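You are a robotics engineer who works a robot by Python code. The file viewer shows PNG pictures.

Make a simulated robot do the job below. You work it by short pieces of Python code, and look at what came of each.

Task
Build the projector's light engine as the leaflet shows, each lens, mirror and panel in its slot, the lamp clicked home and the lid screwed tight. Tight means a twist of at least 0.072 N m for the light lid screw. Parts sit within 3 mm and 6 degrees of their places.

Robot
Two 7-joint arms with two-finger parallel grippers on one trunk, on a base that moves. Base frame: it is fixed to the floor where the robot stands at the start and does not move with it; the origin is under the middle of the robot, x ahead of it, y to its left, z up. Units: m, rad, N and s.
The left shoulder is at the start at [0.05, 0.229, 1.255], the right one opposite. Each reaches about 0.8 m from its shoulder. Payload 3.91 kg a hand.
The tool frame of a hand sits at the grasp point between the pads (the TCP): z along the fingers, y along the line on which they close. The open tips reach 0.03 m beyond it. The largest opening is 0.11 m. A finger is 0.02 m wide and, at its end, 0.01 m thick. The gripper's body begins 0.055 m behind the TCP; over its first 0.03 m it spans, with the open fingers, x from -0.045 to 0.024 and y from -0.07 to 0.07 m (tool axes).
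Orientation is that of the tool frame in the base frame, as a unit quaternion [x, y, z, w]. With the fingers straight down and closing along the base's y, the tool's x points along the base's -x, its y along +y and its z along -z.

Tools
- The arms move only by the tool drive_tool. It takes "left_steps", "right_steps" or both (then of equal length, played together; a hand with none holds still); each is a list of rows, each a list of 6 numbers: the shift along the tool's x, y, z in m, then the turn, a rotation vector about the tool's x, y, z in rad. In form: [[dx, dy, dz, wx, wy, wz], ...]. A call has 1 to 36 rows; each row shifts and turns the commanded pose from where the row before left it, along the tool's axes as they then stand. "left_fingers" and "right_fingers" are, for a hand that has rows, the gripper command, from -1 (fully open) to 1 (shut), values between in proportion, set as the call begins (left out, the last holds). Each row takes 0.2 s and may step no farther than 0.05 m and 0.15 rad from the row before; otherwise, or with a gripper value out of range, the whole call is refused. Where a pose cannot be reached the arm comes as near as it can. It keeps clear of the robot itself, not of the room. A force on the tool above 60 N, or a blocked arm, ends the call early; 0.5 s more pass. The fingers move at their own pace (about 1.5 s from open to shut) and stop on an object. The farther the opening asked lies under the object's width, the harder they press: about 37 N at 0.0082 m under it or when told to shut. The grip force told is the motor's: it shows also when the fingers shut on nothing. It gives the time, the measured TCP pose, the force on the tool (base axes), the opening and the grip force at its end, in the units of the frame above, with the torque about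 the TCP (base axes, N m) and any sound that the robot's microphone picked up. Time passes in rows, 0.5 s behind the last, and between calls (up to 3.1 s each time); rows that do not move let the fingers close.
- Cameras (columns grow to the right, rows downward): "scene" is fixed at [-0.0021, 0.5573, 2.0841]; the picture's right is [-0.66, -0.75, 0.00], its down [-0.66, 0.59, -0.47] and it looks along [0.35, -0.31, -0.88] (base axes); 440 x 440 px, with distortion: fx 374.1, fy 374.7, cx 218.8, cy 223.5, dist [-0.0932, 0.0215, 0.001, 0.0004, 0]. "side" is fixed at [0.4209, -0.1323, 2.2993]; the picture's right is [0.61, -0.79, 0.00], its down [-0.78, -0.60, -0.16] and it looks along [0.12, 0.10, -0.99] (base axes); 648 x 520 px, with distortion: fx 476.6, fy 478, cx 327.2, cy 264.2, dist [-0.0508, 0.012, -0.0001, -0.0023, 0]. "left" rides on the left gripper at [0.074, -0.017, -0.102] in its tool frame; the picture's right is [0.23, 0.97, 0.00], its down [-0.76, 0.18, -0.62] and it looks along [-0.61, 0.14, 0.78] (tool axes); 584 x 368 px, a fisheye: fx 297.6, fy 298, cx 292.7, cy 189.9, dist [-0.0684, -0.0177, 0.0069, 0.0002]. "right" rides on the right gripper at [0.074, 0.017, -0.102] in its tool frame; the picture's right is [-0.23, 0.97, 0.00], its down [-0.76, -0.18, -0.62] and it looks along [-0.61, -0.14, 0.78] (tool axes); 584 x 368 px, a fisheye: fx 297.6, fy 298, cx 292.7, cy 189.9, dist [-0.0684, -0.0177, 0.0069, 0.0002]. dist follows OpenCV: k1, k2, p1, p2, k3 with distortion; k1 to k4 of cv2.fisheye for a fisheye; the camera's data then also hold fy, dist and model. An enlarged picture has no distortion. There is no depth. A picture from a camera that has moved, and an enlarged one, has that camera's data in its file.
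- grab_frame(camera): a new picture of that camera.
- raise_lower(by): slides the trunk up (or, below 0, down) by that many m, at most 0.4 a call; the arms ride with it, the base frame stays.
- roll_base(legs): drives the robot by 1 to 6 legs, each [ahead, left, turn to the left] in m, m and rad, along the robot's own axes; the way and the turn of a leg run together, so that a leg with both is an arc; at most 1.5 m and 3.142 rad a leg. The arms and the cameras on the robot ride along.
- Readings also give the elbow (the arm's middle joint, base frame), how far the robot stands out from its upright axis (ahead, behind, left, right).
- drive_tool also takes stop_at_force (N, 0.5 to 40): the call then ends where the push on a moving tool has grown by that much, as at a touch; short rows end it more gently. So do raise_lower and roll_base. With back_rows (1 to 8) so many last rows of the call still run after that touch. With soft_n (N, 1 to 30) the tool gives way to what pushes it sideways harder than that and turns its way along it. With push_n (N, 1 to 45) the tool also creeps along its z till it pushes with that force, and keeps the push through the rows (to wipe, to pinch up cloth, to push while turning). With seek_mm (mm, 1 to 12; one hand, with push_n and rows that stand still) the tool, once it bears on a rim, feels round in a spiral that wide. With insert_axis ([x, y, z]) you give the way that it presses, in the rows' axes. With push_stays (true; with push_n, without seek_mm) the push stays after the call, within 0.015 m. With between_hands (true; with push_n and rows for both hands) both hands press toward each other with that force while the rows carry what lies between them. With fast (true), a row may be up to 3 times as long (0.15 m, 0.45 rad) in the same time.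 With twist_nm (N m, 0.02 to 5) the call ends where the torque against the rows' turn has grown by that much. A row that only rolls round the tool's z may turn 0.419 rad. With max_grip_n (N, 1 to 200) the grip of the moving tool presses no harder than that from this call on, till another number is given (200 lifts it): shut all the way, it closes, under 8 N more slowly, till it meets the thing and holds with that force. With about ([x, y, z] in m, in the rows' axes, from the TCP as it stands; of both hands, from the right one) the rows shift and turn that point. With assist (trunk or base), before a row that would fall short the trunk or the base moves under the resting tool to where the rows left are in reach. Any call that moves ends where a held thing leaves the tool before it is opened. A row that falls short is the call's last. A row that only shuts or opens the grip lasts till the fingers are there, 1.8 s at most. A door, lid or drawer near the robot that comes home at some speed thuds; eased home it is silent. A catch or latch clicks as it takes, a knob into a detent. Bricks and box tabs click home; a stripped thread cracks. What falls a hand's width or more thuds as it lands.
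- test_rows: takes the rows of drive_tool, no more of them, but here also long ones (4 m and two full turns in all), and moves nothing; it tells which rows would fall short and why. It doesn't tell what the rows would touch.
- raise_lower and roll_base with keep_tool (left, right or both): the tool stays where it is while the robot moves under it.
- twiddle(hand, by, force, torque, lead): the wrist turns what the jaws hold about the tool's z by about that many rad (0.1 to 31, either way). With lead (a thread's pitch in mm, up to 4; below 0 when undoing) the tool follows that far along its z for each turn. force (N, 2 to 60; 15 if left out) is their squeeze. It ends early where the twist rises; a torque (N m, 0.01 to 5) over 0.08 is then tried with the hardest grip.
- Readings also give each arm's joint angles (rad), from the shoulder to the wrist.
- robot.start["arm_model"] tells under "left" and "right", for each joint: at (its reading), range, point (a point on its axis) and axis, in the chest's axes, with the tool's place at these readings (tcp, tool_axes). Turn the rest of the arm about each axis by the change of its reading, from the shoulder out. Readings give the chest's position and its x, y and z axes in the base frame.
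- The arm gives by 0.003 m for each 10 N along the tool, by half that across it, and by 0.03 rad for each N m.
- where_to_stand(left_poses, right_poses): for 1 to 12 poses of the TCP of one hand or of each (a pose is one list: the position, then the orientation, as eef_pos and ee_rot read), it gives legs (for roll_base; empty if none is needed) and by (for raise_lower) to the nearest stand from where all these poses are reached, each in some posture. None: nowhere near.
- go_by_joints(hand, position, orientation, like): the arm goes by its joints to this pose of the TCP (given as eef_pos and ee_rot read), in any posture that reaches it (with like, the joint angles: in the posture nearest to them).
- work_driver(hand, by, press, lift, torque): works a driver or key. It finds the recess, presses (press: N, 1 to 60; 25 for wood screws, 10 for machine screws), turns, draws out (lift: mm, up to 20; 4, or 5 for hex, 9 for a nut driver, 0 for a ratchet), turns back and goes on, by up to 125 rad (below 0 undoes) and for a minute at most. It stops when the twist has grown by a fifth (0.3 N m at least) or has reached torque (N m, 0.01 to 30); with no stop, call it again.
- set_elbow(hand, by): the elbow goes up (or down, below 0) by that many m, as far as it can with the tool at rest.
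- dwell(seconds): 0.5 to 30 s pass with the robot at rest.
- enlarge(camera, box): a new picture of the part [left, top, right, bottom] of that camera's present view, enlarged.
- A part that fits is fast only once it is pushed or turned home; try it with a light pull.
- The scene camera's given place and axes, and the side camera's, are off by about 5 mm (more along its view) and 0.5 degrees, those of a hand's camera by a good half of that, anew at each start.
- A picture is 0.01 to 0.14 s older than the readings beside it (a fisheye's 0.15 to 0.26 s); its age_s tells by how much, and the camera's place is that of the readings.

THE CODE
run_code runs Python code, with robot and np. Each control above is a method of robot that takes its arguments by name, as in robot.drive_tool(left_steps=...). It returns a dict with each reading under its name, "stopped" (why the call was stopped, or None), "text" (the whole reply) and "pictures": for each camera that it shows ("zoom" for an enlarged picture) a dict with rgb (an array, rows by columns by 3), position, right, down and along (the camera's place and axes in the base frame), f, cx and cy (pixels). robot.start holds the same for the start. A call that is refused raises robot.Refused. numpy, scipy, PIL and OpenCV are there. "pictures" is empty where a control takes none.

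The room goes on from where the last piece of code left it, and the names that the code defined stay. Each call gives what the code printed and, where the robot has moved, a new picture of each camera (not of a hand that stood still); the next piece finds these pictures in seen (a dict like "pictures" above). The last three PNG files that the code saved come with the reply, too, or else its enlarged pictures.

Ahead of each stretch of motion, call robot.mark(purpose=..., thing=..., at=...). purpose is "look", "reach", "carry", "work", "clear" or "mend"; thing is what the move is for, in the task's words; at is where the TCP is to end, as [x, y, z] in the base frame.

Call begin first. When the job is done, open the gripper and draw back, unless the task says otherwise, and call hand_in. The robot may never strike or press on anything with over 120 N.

Request:
begin()

```text
The code runs in /workdir/runs/start0.
time: 0.0
left_eef_pos: [0.2525, 0.1404, 1.1868]
left_ee_rot: [-0.001, 1.0, -0.001, 0.001]
left_force: [1.0, 0.1, -0.4]
left_ft_torque: [-0.01, 0.04, 0.0]
left_finger_gap: 0.1101
left_finger_force: 0.1
left_joint angles: [2.19, 0.817, -1.642, 2.421, -1.005, 1.51, -1.566]
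left_elbow: [0.2383, 0.4406, 1.3852]
right_eef_pos: [0.3266, -0.4605, 1.1423]
right_ee_rot: [0.0, 1.0, 0.0, 0.0]
right_force: [0.2, 0.1, -0.5]
right_ft_torque: [-0.02, -0.01, -0.01]
right_finger_gap: 0.1102
right_finger_force: 0.1
right_joint angles: [0.559, 1.78, -0.435, 1.979, 1.785, -1.621, 0.314]
right_elbow: [0.0363, -0.5336, 1.3092]
trunk travel left (down, up): [-0.475, 0.028]
robot x, y, heading: [0.0015, 0.0024, 0.001]
stands out: [0.371, 0.295, 0.502, 0.597]
chest position: [-0.0005, -0.0004, 1.2543]
chest axes: [[1.0, 0.0, 0.0], [0.0, 1.0, 0.0], [0.0, 0.0, 1.0]]
at 0 s; pictures: scene, right, left, side
```

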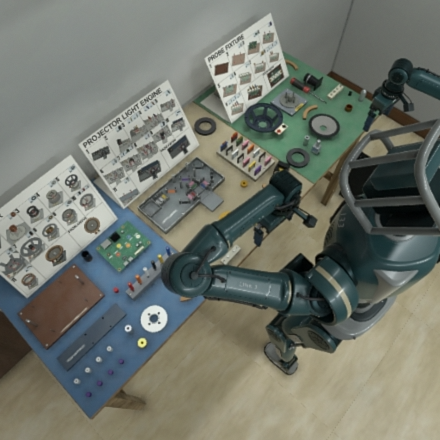

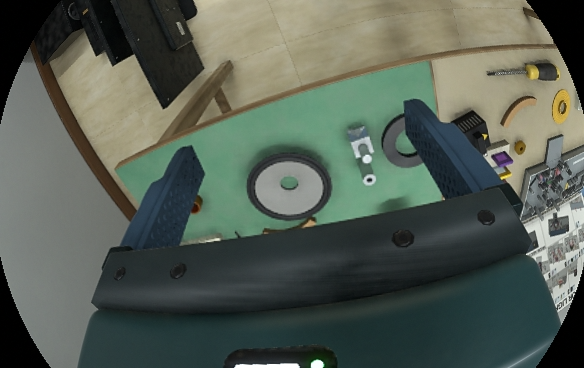

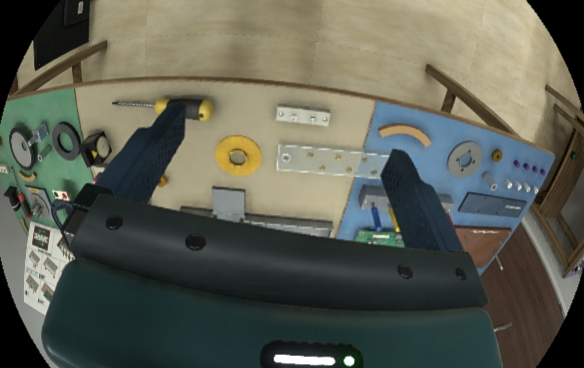

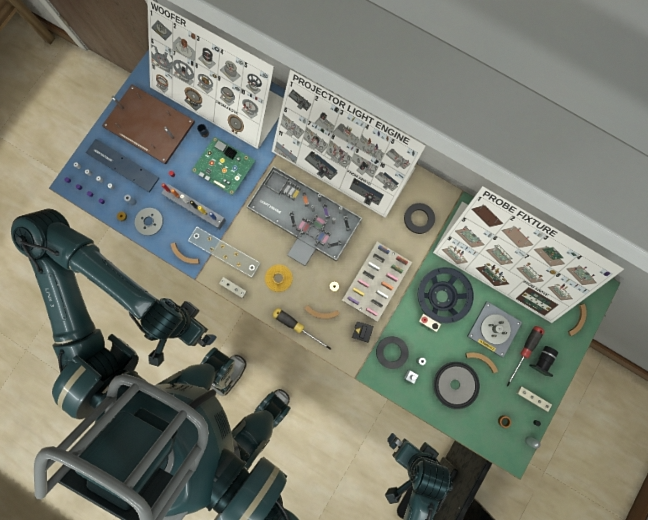

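```python
from PIL import Image
import cv2
print(robot.start.keys())
print(robot.start['arm_model'])
def save(p,name,scale=1):
    im=Image.fromarray(p['rgb'] if isinstance(p,dict) else p)
    if scale!=1: im=im.resize((int(im.width*scale),int(im.height*scale)),Image.LANCZOS)
    im.save(name)
r=robot.enlarge(camera='side',box=[265,60,435,220]); print(r['text']); z=r['pictures']['zoom']; print({k:v for k,v in z.items() if k!='rgb'}, z['rgb'].shape)
save(z,'a.png')
r=robot.enlarge(camera='scene',box=[70,75,210,215]); save(r['pictures']['zoom'],'b.png')
r=robot.enlarge(camera='side',box=[235,155,425,365]); save(r['pictures']['zoom'],'c.png')
```

```text
dict_keys(['stopped', 'text', 'time', 'left_eef_pos', 'left_ee_rot', 'left_force', 'left_ft_torque', 'left_finger_gap', 'left_finger_force', 'left_joint angles', 'left_elbow', 'right_eef_pos', 'right_ee_rot', 'right_force', 'right_ft_torque', 'right_finger_gap', 'right_finger_force', 'right_joint angles', 'right_elbow', 'trunk travel left (down, up)', 'robot x, y, heading', 'stands out', 'chest position', 'chest axes', 'pictures', 'arm_model'])
{'left': {'at': [2.18952, 0.81612, -1.64201, 2.42147, -1.00618, 1.51006, -1.56643], 'range': [[-1.15192, 2.96706], [-0.40143, 2.56563], [-2.56563, 2.56563], [0.03491, 2.51327], [-2.86234, 2.86234], [-2.00713, 2.00713], [-3.00197, 3.00197]], 'point': [[0.05, 0.1646, 0.0], [0.05, 0.229, 0.0], [0.1019, 0.2968, 0.037], [0.2357, 0.4412, 0.1304], [0.2524, 0.3447, 0.1355], [0.252, 0.141, 0.1234], [0.252, 0.1409, 0.0684]], 'axis': [[0.0, -1.0, 0.0], [-0.58, 0.0, 0.8146], [-0.558, -0.7285, -0.3973], [0.5363, 0.0488, -0.8426], [0.0019, 0.9983, 0.059], [1.0, -0.002, 0.0012], [-0.0012, 0.0016, 1.0]], 'slides': [False, False, False, False, False, False, False], 'tcp': [0.2522, 0.1407, -0.0666],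 'tool_axes': [[-1.0, -0.0024, -0.0012], [-0.0024, 1.0, -0.0016], [0.0012, -0.0016, -1.0]]}, 'right': {'at': [0.55885, 1.77971, -0.43529, 1.97903, 1.786, -1.62124, 0.31364], 'range': [[-1.15192, 2.96706], [-0.40143, 2.56563], [-2.56563, 2.56563], [0.03491, 2.51327], [-2.86234, 2.86234], [-2.00713, 2.00713], [-3.00197, 3.00197]], 'point': [[0.05, -0.1646, 0.0], [0.05, -0.229, 0.0], [0.0398, -0.32, 0.0164], [0.0357, -0.534, 0.0571], [0.1327, -0.5231, 0.0662], [0.3265, -0.4603, 0.0765], [0.3265, -0.4603, 0.0215]], 'axis': [[0.0, -1.0, 0.0], [-0.8479, 0.0, -0.5302], [-0.1099, -0.9783, 0.1758], [-0.1128, 0.188, 0.9757], [0.95, 0.308, 0.0505], [0.3084, -0.9513, 0.0001], [0.0, -0.0001, -1.0]], 'slides': [False, False, False, False, False, False, False], 'tcp': [0.3265, -0.4603, -0.1135], 'tool_axes': [[-1.0, 0.0, 0.0], [0.0, 1.0, -0.0001], [0.0, -0.0001, -1.0]]}}
3.21 times; it has an f, cx and cy of its own
{'position': array([ 0.4209, -0.1323,  2.2993]), 'right': array([ 0.6116, -0.7912,  0.    ]), 'down': array([-0.7815, -0.6041, -0.1557]), 'along': array([ 0.1232,  0.0952, -0.9878]), 'f': 1528.1, 'cx': 248.8, 'cy': 660.9, 'age_s': 0.037} (520, 648, 3)
at 0 s; pictures: a.png, b.png, c.png
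```

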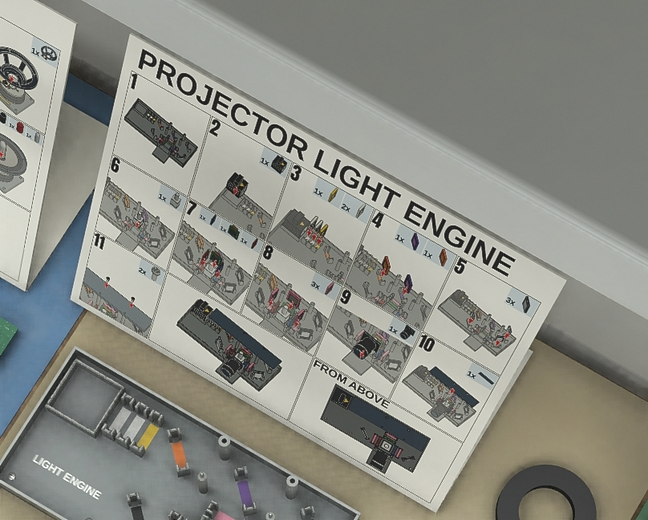

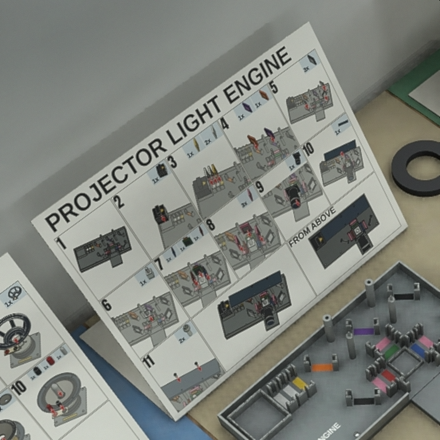

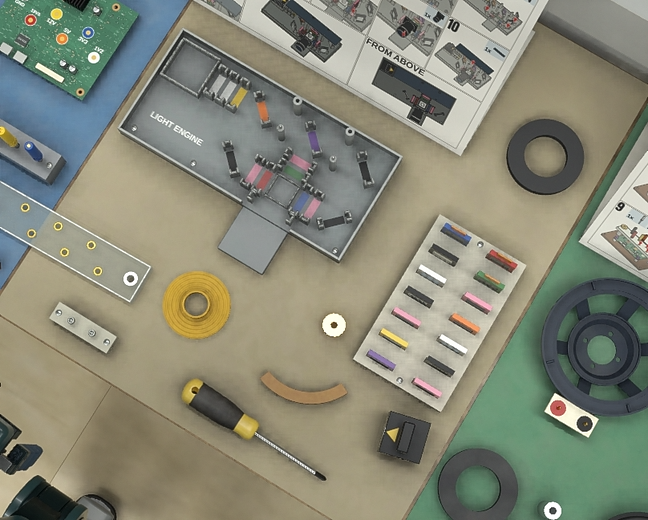

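```python
def zoom(cam,box,name=None,scale=1):
    r=robot.enlarge(camera=cam,box=[int(b) for b in box]); z=r['pictures']['zoom']
    if name: save(z,name,scale)
    return z
z1=zoom('side',[275,75,365,160],'a.png',1.6)
z2=zoom('side',[335,110,425,190],'b.png',1.6)
z3=zoom('side',[290,135,400,220],'c.png',1.6)
```

```text
at 0 s; pictures: a.png, b.png, c.png
```

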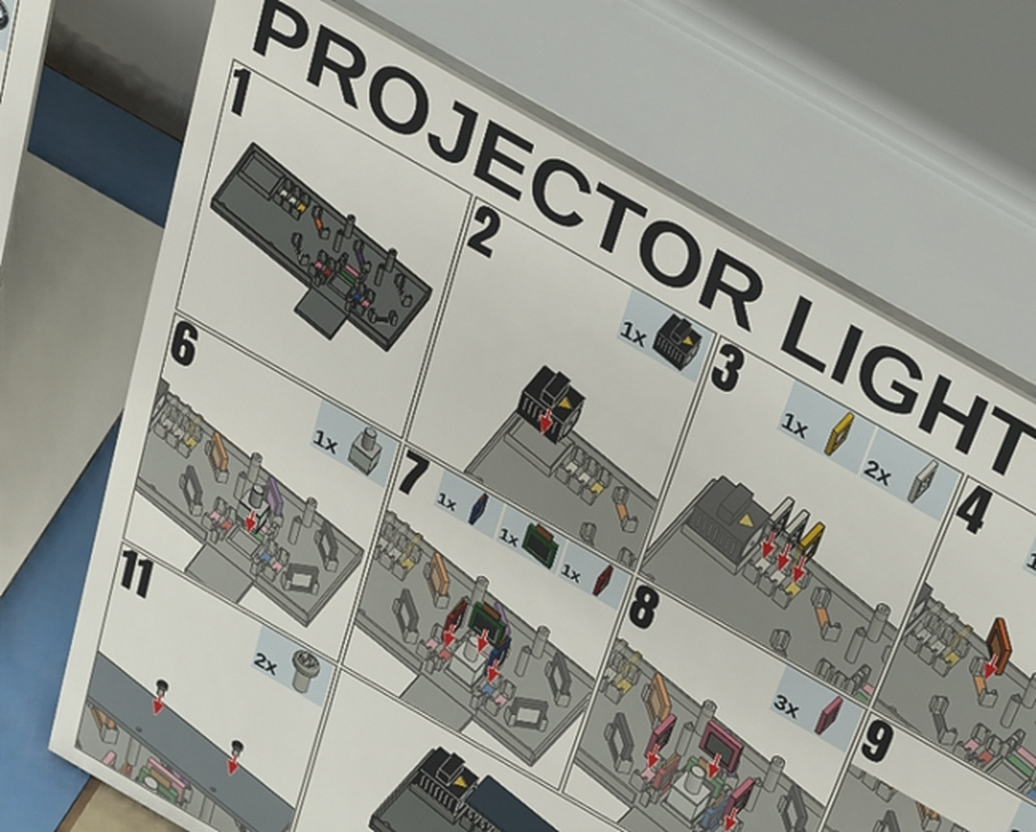

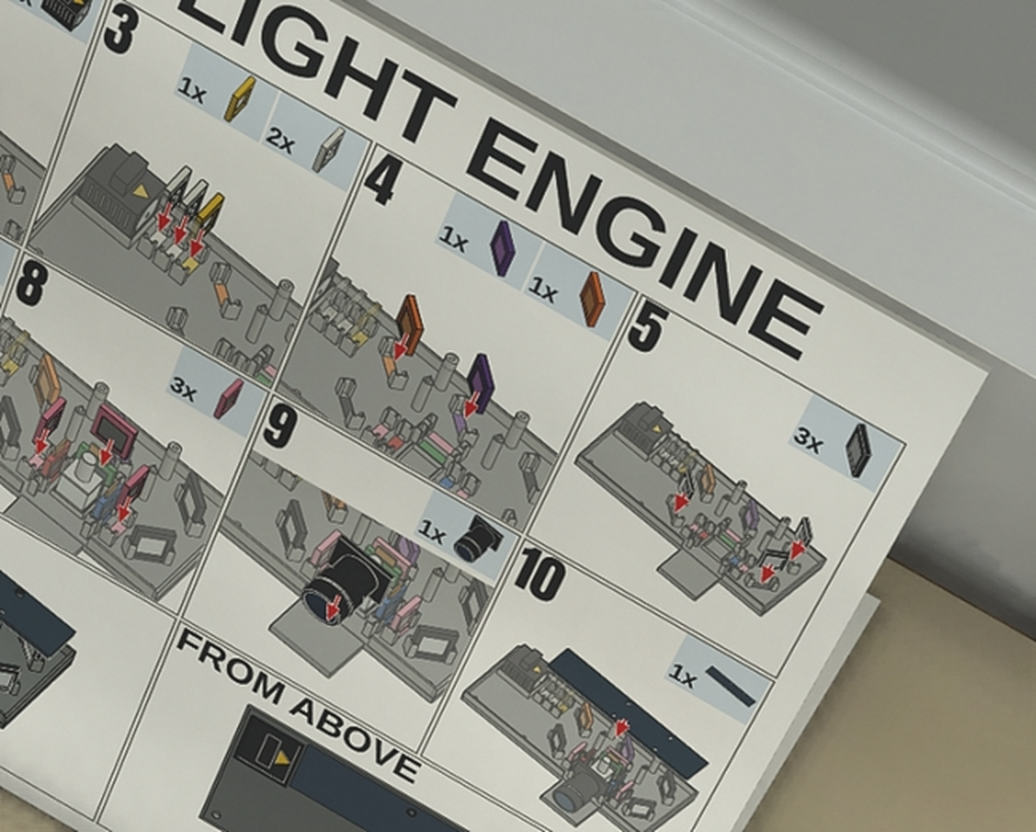

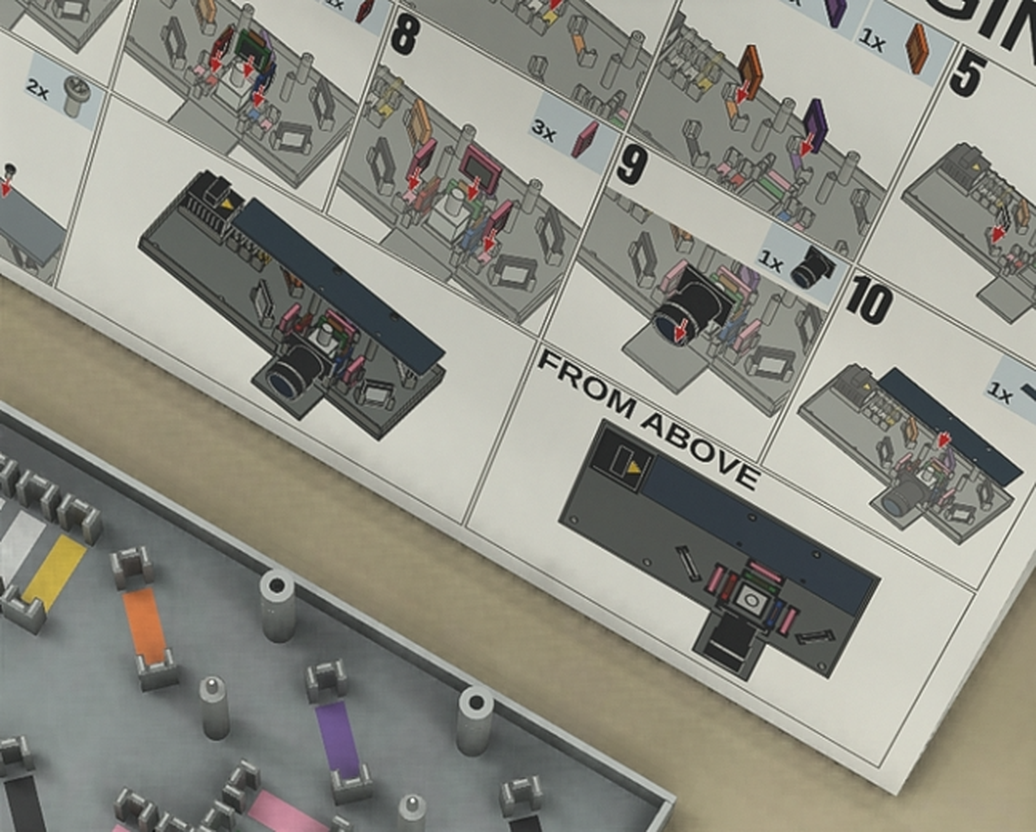

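```python
z1=zoom('side',[243,160,335,240],'a.png',1.6)
z2=zoom('side',[278,195,368,270],'b.png',1.6)
z3=zoom('side',[335,236,420,326],'c.png',1.6)
```

```text
at 0 s; pictures: a.png, b.png, c.png
```

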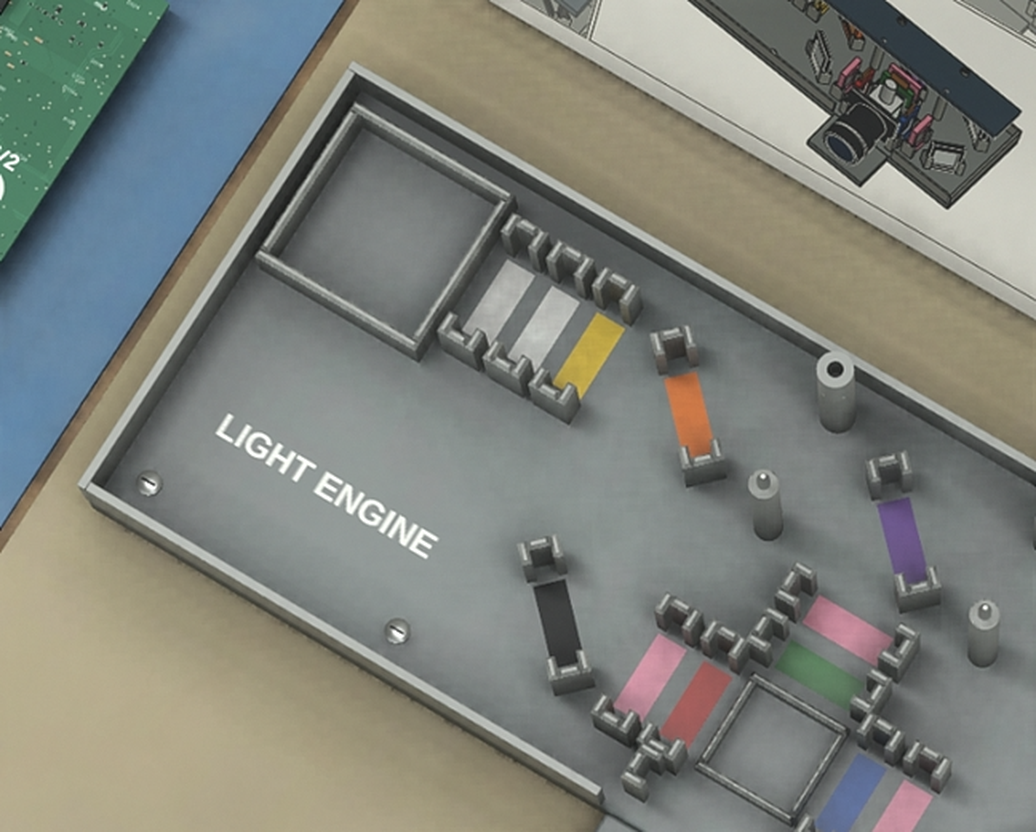

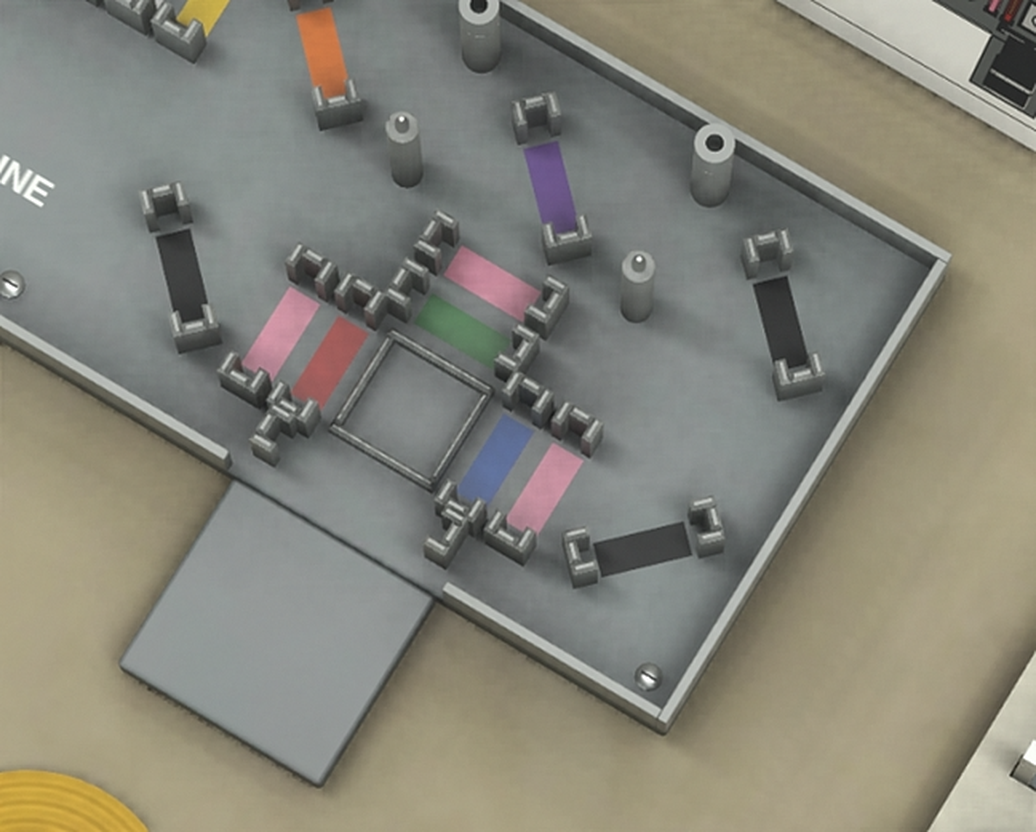

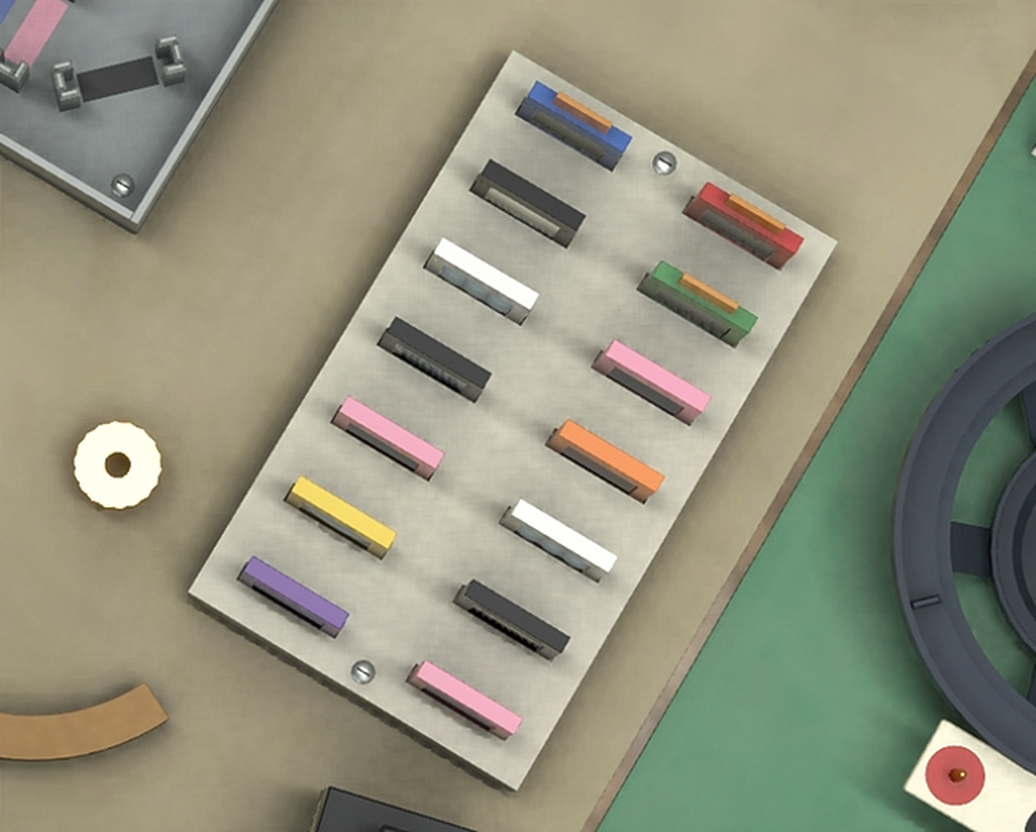

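```python
z1=zoom('side',[335,300,445,400],'a.png',1.6)
z2=zoom('side',[490,320,590,420],'b.png',1.6)
z3=zoom('side',[55,120,175,230],'c.png',1.6)
```

```text
at 0 s; pictures: a.png, b.png, c.png
```

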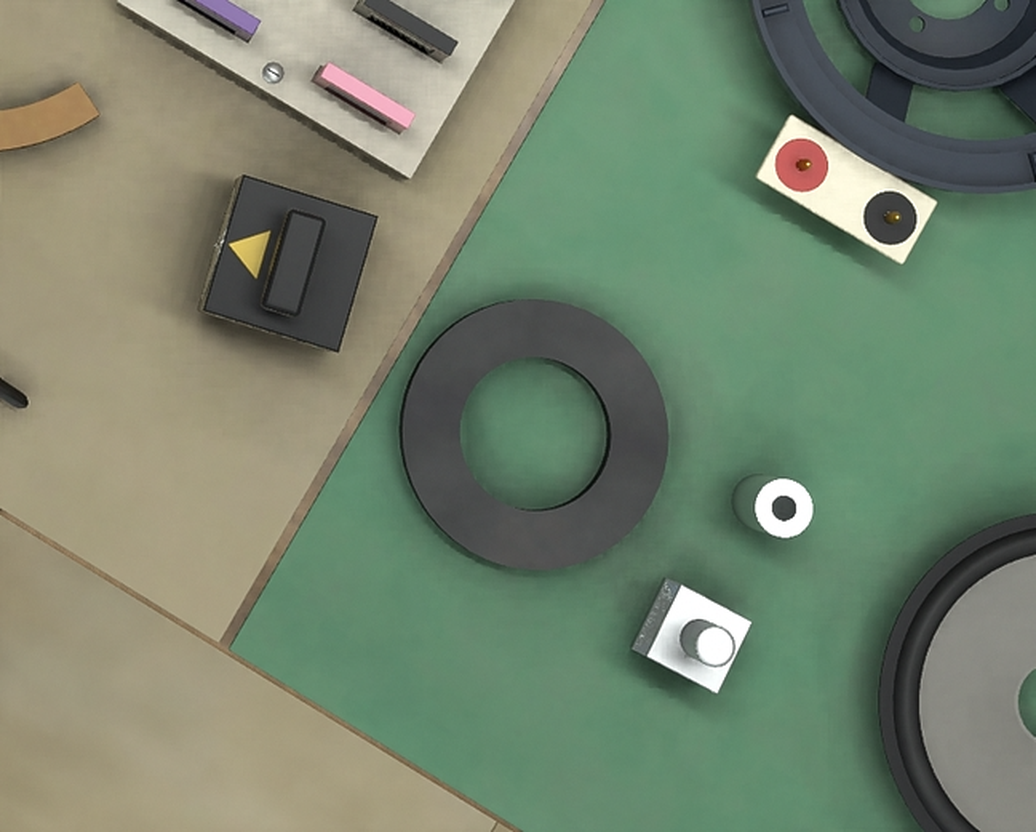

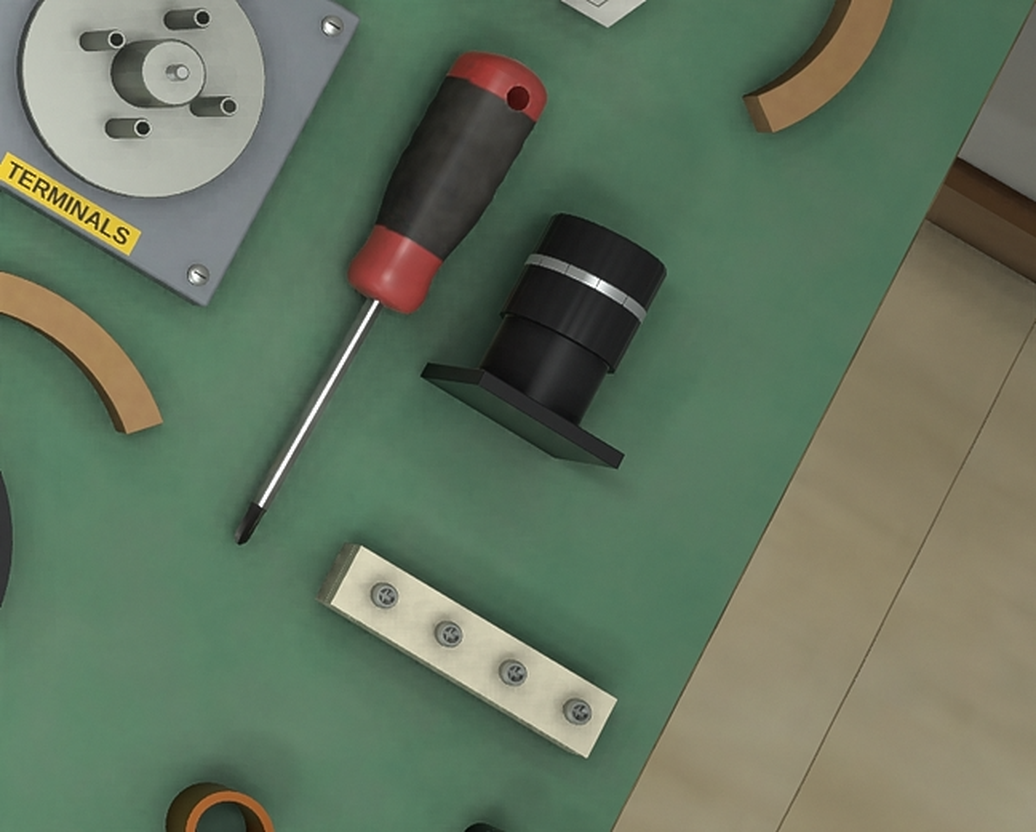

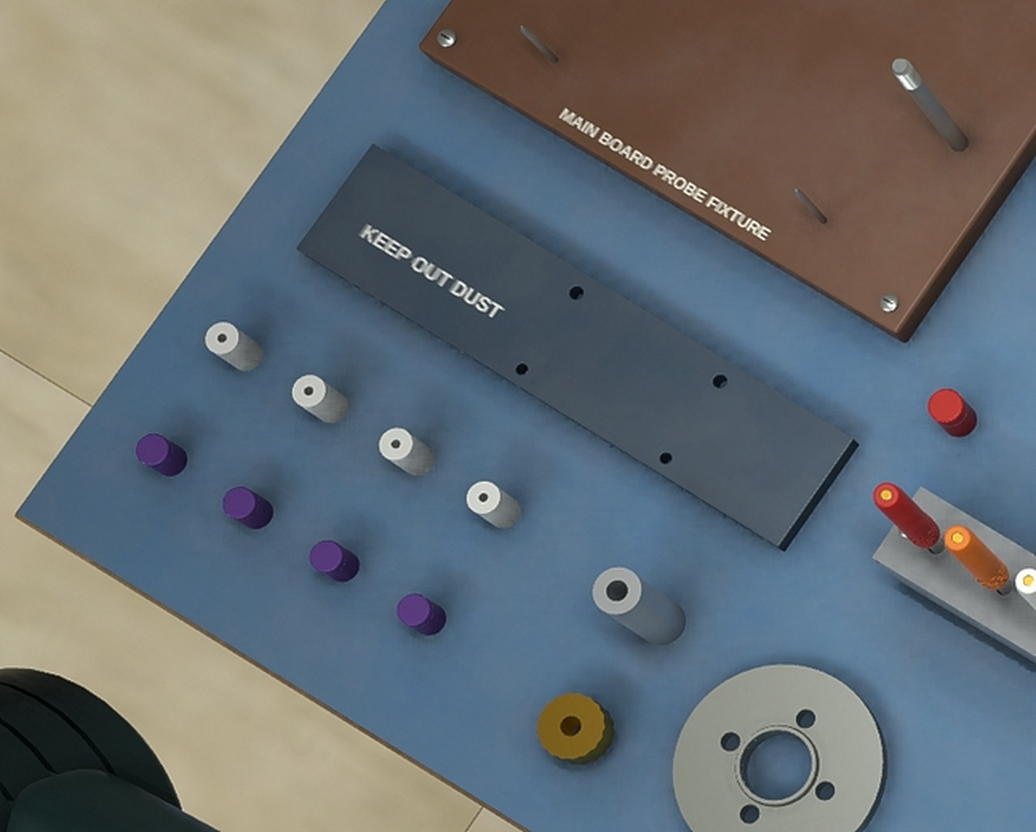

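```python
z1=zoom('side',[205,255,345,360],'a.png',1.6)
z2=zoom('side',[425,180,630,330],'b.png',1.6)
z3=zoom('side',[140,0,285,150],'c.png',1.6)
```

```text
at 0 s; pictures: a.png, b.png, c.png
```

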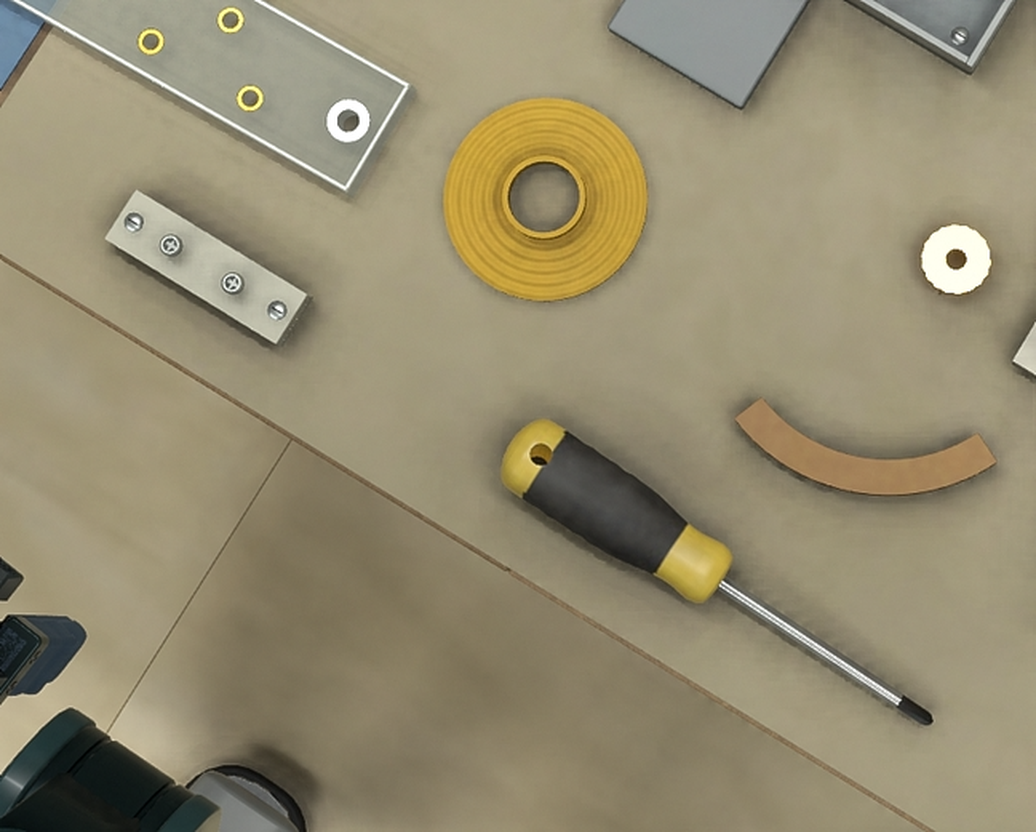

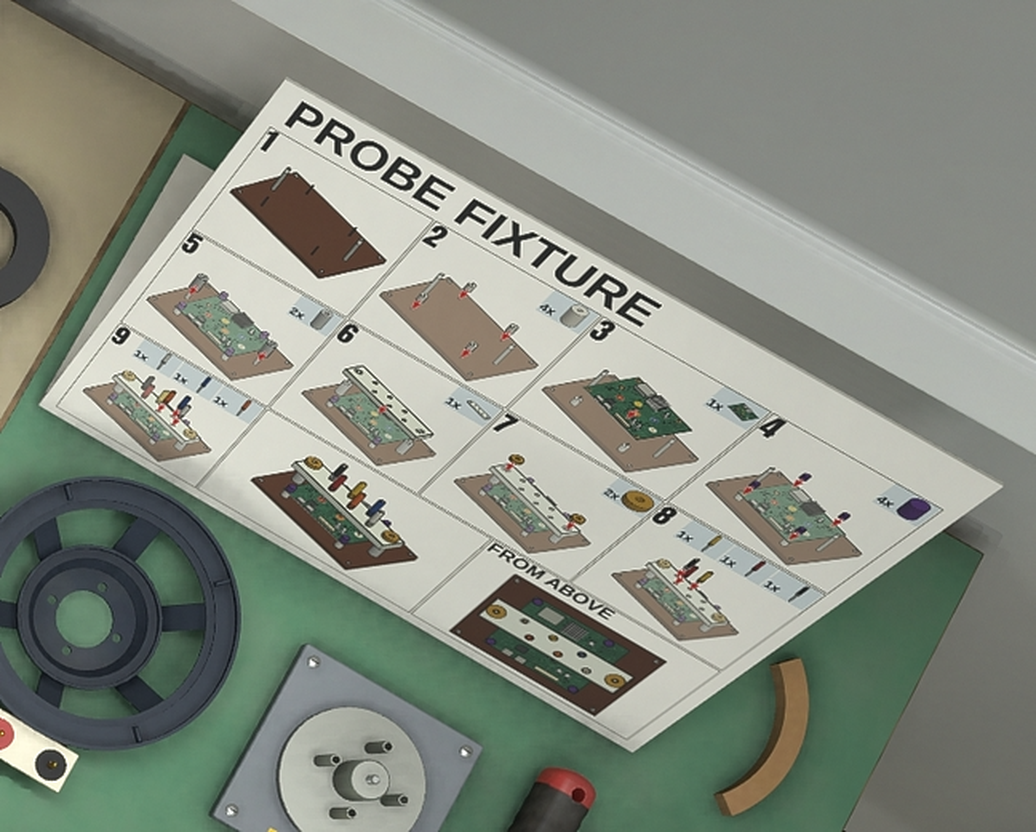

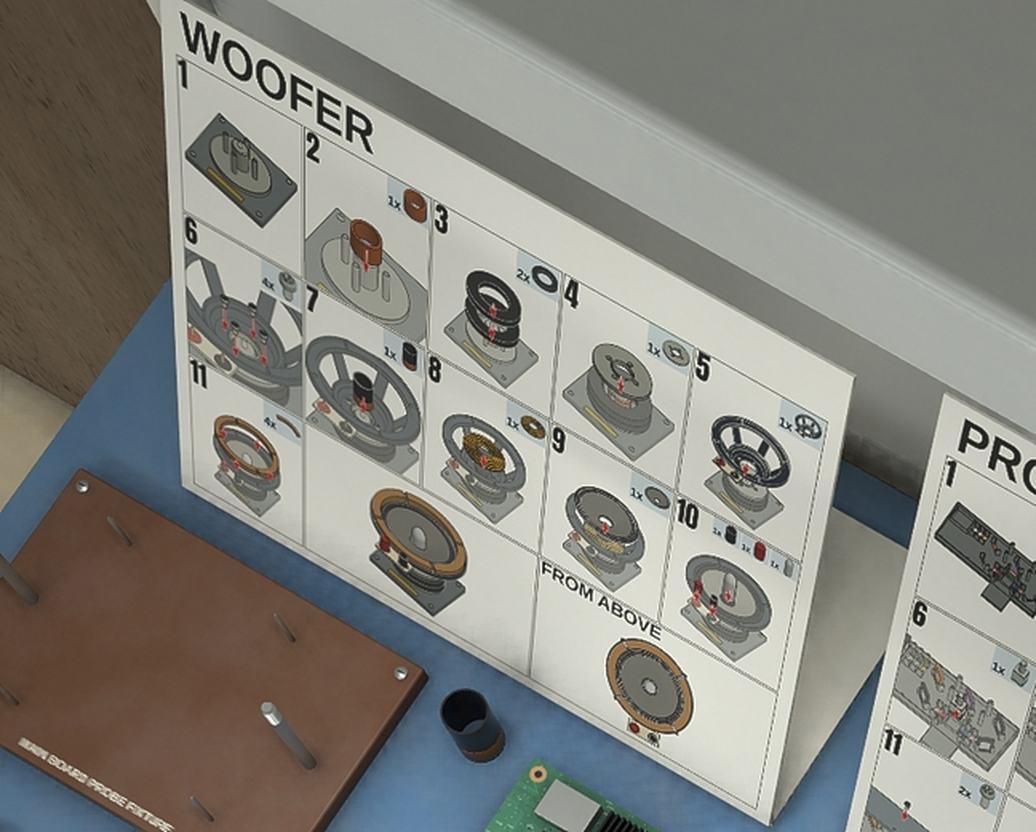

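```python
for k,v in robot.start['pictures'].items(): print(k,{a:b for a,b in v.items() if a!='rgb'})
S1=zoom('scene',[135,165,205,235],'a.png',2.2)
S2=zoom('scene',[165,150,235,220],'b.png',2.2)
S3=zoom('scene',[210,120,285,195],'c.png',2.2)
```

```text
scene {'position': array([-0.0021,  0.5573,  2.0841]), 'right': array([-0.6632, -0.7484,  0.    ]), 'down': array([-0.6611,  0.5858, -0.4689]), 'along': array([ 0.3509, -0.311 , -0.8833]), 'f': 374.1, 'cx': 218.8, 'cy': 223.5, 'fy': 374.7, 'dist': array([-0.0932,  0.0215,  0.001 ,  0.0004,  0.    ]), 'model': 'radial', 'age_s': 0.037}
right {'position': array([ 0.2522, -0.4427,  1.2453]), 'right': array([2.268e-01, 9.739e-01, 7.000e-04]), 'down': array([ 0.762 , -0.178 ,  0.6227]), 'along': array([ 0.6066, -0.1407, -0.7824]), 'f': 297.6, 'cx': 292.7, 'cy': 189.9, 'fy': 298.0, 'dist': array([-0.0684, -0.0177,  0.0069,  0.0002]), 'model': 'fisheye', 'age_s': 0.199}
left {'position': array([0.1786, 0.1239, 1.2919]), 'right': array([-0.2293,  0.9734, -0.0019]), 'down': array([0.7614, 0.1804, 0.6226]), 'along': array([ 0.6064,  0.1413, -0.7826]), 'f': 297.6, 'cx': 292.7, 'cy': 189.9, 'fy': 298.0, 'dist': array([-0.0684, -0.0177,  0.0069,  0.0002]), 'model': 'fisheye', 'age_s': 0.213}
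side {'position': array([ 0.4209, -0.1323,  2.2993]), 'right': array([ 0.6116, -0.7912,  0.    ]), 'down': array([-0.7815, -0.6041, -0.1557]), 'along': array([ 0.1232,  0.0952, -0.9878]), 'f': 476.6, 'cx': 327.2, 'cy': 264.2, 'fy': 478.0, 'dist': array([-0.0508,  0.012 , -0.0001, -0.0023,  0.    ]), 'model': 'radial', 'age_s': 0.037}
at 0 s; pictures: a.png, b.png, c.png
```

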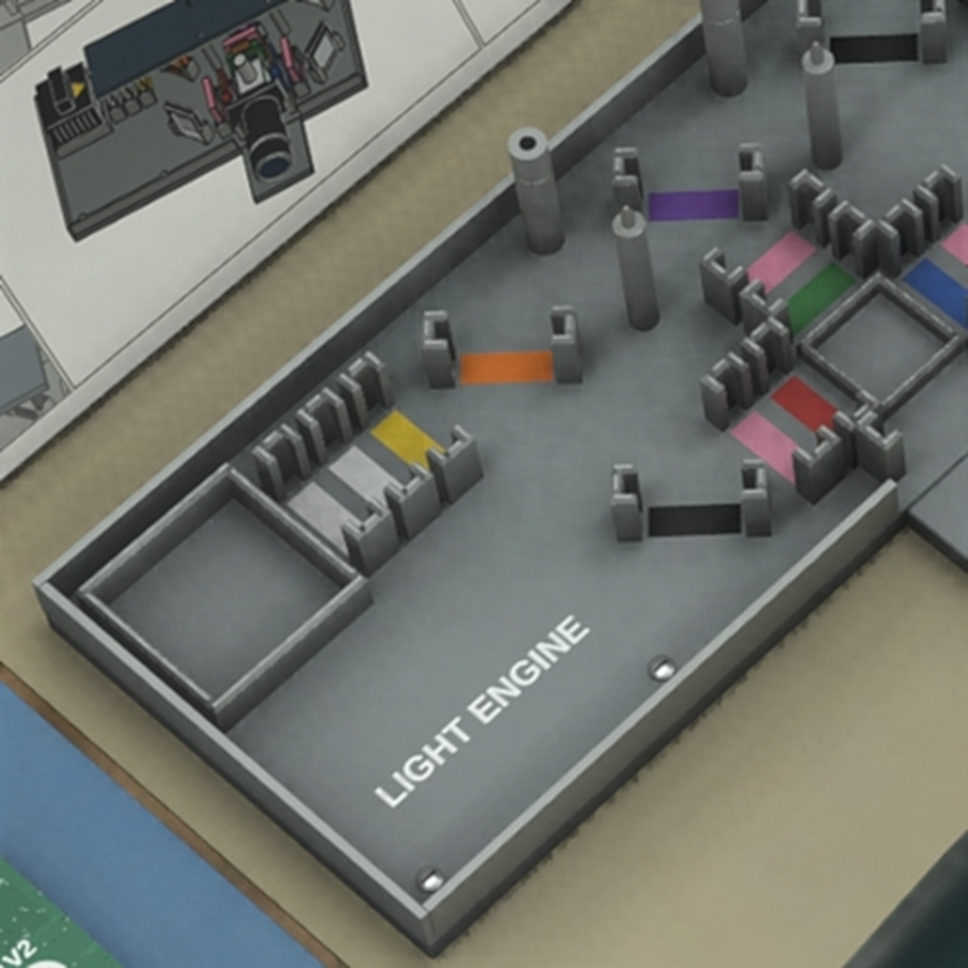

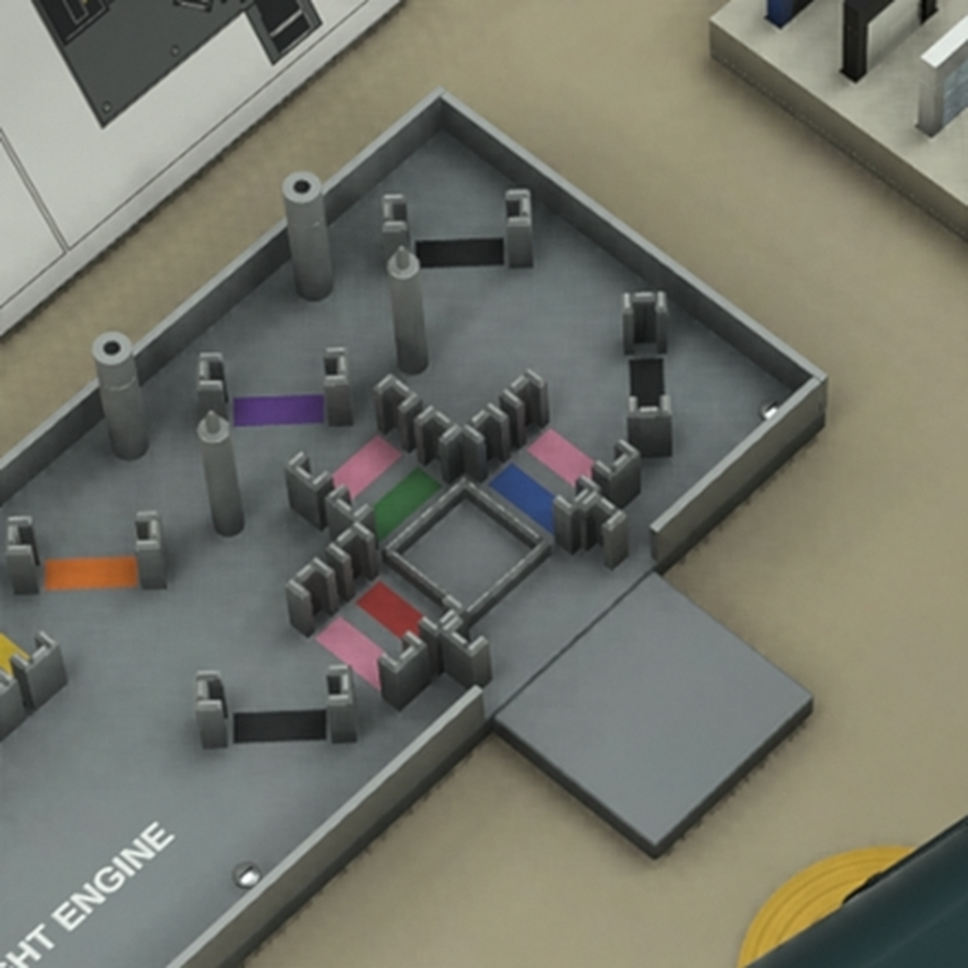

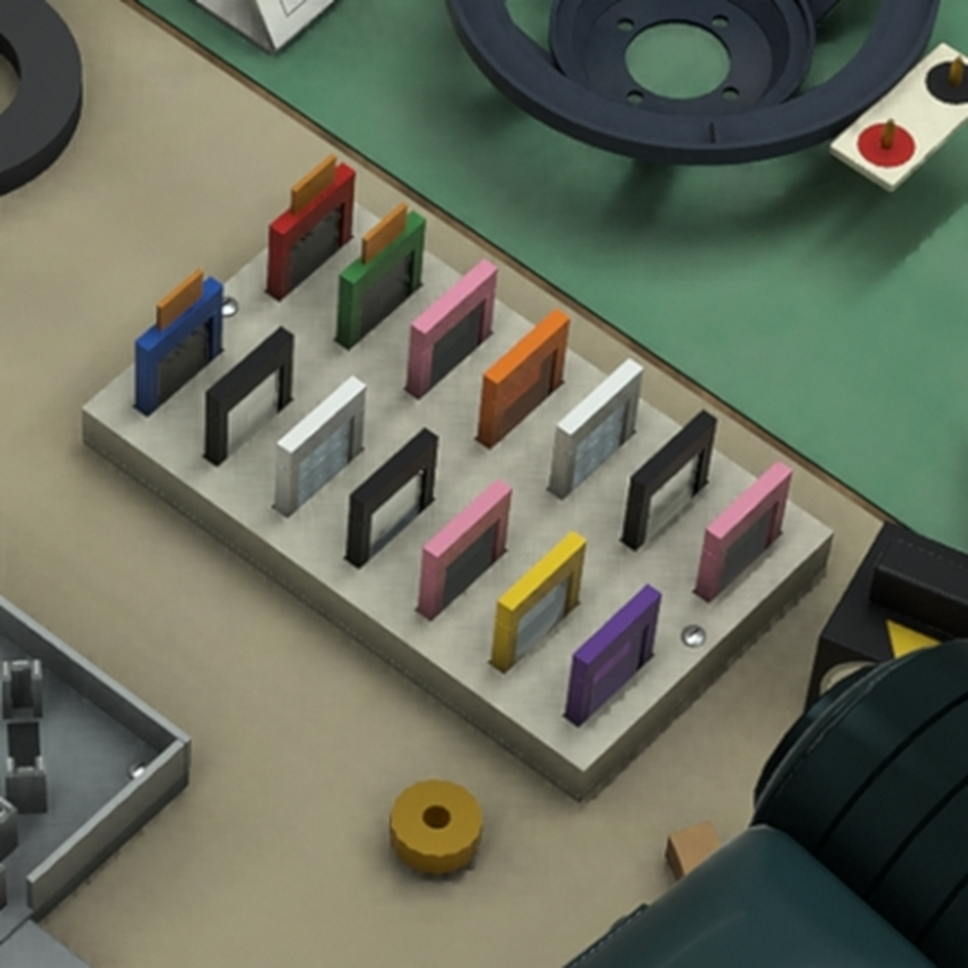

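```python
from scipy.spatial.transform import Rotation as Rot
from scipy.optimize import least_squares
from PIL import ImageDraw
np.set_printoptions(precision=4,suppress=True,linewidth=160)
def camR(p):
    R=np.array([p['right'],p['down'],p['along']],float).T
    U,_,V=np.linalg.svd(R); return U@V
def proj(p,P):
    P=np.asarray(P,float); sh=P.shape[:-1]; P=P.reshape(-1,3)
    X=(P-p['position'])@camR(p)
    f=p['f']; fy=p.get('fy',f); m=p.get('model',None); d=p.get('dist',None)
    if m=='fisheye':
        r=np.hypot(X[:,0],X[:,1])+1e-12; th=np.arctan2(r,X[:,2])
        td=th*(1+d[0]*th**2+d[1]*th**4+d[2]*th**6+d[3]*th**8)
        x=X[:,0]/r*td; y=X[:,1]/r*td
    else:
        x=X[:,0]/X[:,2]; y=X[:,1]/X[:,2]
        if m=='radial':
            r2=x*x+y*y; k=1+d[0]*r2+d[1]*r2*r2+d[4]*r2**3
            x,y=x*k+2*d[2]*x*y+d[3]*(r2+2*x*x), y*k+d[2]*(r2+2*y*y)+2*d[3]*x*y
    return np.stack([x*f+p['cx'],y*fy+p['cy']],-1).reshape(sh+(2,))
def ray(p,uv):
    f=p['f']; fy=p.get('fy',f); m=p.get('model',None); d=p.get('dist',None)
    x=(uv[0]-p['cx'])/f; y=(uv[1]-p['cy'])/fy
    if m=='fisheye':
        td=np.hypot(x,y); th=td
        for _ in range(30): th=td/(1+d[0]*th**2+d[1]*th**4+d[2]*th**6+d[3]*th**8)
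        v=np.array([x/td*np.sin(th),y/td*np.sin(th),np.cos(th)])
    elif m=='radial':
        q=cv2.undistortPoints(np.array([[[x,y]]]),np.eye(3),d)[0,0]; v=np.array([q[0],q[1],1])
    else: v=np.array([x,y,1.])
    v=camR(p)@v; return v/np.linalg.norm(v)
def onz(p,uv,z):
    v=ray(p,uv); o=p['position']; return o+v*(z-o[2])/v[2]
def tri(obs):
    A=np.zeros((3,3)); b=np.zeros(3)
    for p,uv in obs:
        v=ray(p,uv); M=np.eye(3)-np.outer(v,v); A+=M; b+=M@p['position']
    X=np.linalg.solve(A,b)
    e=[np.linalg.norm((np.eye(3)-np.outer(ray(p,uv),ray(p,uv)))@(X-p['position'])) for p,uv in obs]
    return X,np.array(e)
def un(uv,s): return ((uv[0]+.5)/s-.5,(uv[1]+.5)/s-.5)
D1=zoom('side',[243,160,335,240]);D2=zoom('side',[278,195,368,270]);D3=zoom('side',[335,236,420,326])
pairs={'scrL':((D1,(149,483)),(S1,(430,879))),'scrM':((D1,(397,631)),(S1,(662,668))),'boss1':((D1,(835,369)),(S1,(527,143))),
'boss2':((D2,(715,142)),(S2,(301,186))),'pin1':((D2,(401,120)),(S2,(212,414))),'pin2':((D2,(638,258)),(S2,(402,249))),
'orange':((D1,(668,377)),(S1,(461,354))),'purple':((D2,(525,148)),(S2,(233,398))),'tab':((D2,(121,663)),(S2,(654,846))),
'rackscr':((D3,(362,672)),(S3,(693,635))),'rackc':((D3,(189,592)),(S3,(585,768))),'rackc2':((D3,(514,51)),(S3,(83,408))),'purp top':((D3,(251,557)),(S3,(570,655))),
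'yel':((D3,(301,477)),(S3,(496,601))),'wallc':((D1,(354,64)),(S1,(33,583)))}
for k,(a,b) in pairs.items():
    X,e=tri([(a[0],un(a[1],1.6)),(b[0],un(b[1],2.2))]); print(k,X,e)
```

```text
scrL [0.5971 0.2925 0.8728] [0.006 0.006]
scrM [0.6067 0.2058 0.8726] [0.0062 0.0062]
boss1 [0.7381 0.1427 0.92  ] [0.0066 0.0066]
boss2 [0.7467 0.0688 0.9196] [0.0069 0.0069]
pin1 [0.6987 0.1382 0.9262] [0.0066 0.0066]
pin2 [0.707  0.0645 0.9266] [0.007 0.007]
orange [0.7149 0.1879 0.8854] [0.0055 0.0055]
purple [0.7226 0.115  0.8853] [0.0056 0.0056]
tab [0.5423 0.1161 0.8683] [0.0064 0.0064]
rackscr [ 0.5468 -0.16    0.8791] [0.007 0.007]
rackc [ 0.5333 -0.1003  0.8789] [0.007 0.007]
rackc2 [ 0.7397 -0.0771  0.8794] [0.0074 0.0074]
purp top [ 0.5521 -0.1095  0.9089] [0.0063 0.0063]
yel [ 0.5819 -0.1068  0.9086] [0.0066 0.0066]
wallc [0.7329 0.3208 0.8874] [0.006 0.006]
at 0 s; pictures: 020_zoom.png, 021_zoom.png, 022_zoom.png
```

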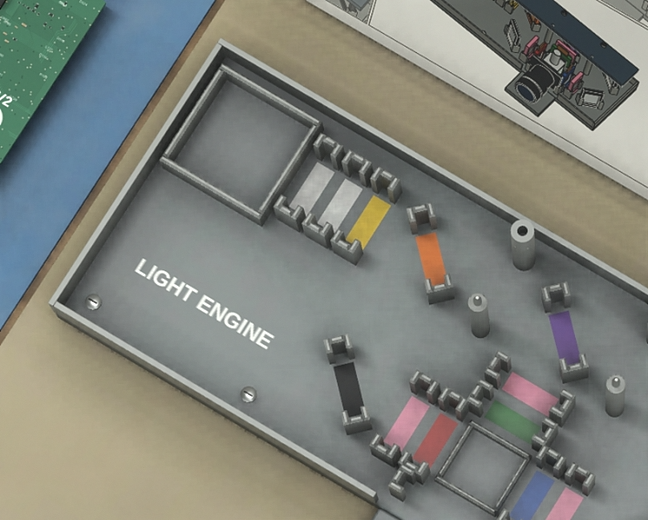

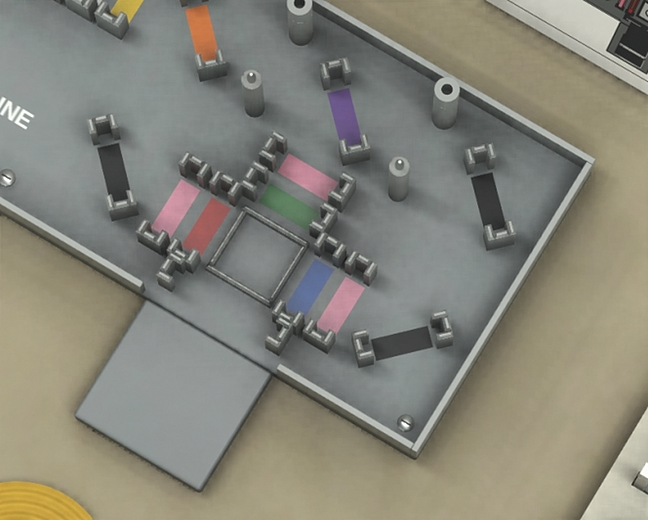

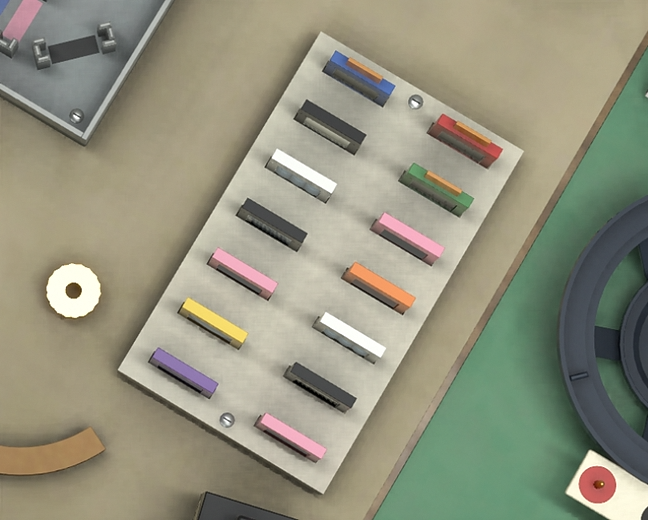

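```python
import time
def ortho(p,cx,cy,z,w,h,res=0.0002,yaw=0.0):
    # picture: up = +x', right = -y'
    W=int(w/res);H=int(h/res)
    u,v=np.meshgrid(np.arange(W),np.arange(H))
    a=-(v-H/2)*res; b=-(u-W/2)*res
    c,s=np.cos(yaw),np.sin(yaw)
    P=np.stack([cx+c*a-s*b,cy+s*a+c*b,np.full(a.shape,z)],-1)
    uv=proj(p,P).astype(np.float32)
    return cv2.remap(p['rgb'],uv[...,0],uv[...,1],cv2.INTER_CUBIC)
side0=robot.start['pictures']['side']
Zall=zoom('side',[40,40,640,490])
o=ortho(Zall,0.65,0.0,0.86,1.9,0.8,0.0013)
im=Image.fromarray(o); d=ImageDraw.Draw(im)
for y in np.arange(-0.9,0.95,0.1):
    u=o.shape[1]/2-y/0.0013; d.line([(u,0),(u,o.shape[0])],fill=(255,255,0),width=1); d.text((u+2,2),'%.1f'%y,fill=(255,0,0))
for x in np.arange(0.3,1.05,0.1):
    v=o.shape[0]/2-(x-0.65)/0.0013; d.line([(0,v),(o.shape[1],v)],fill=(255,255,0),width=1); d.text((2,v+2),'%.1f'%x,fill=(255,0,0))
im.save('a.png')
zr=zoom('scene',[230,240,400,400],'b.png',1.5)
```

```text
at 0 s; pictures: a.png, b.png
```

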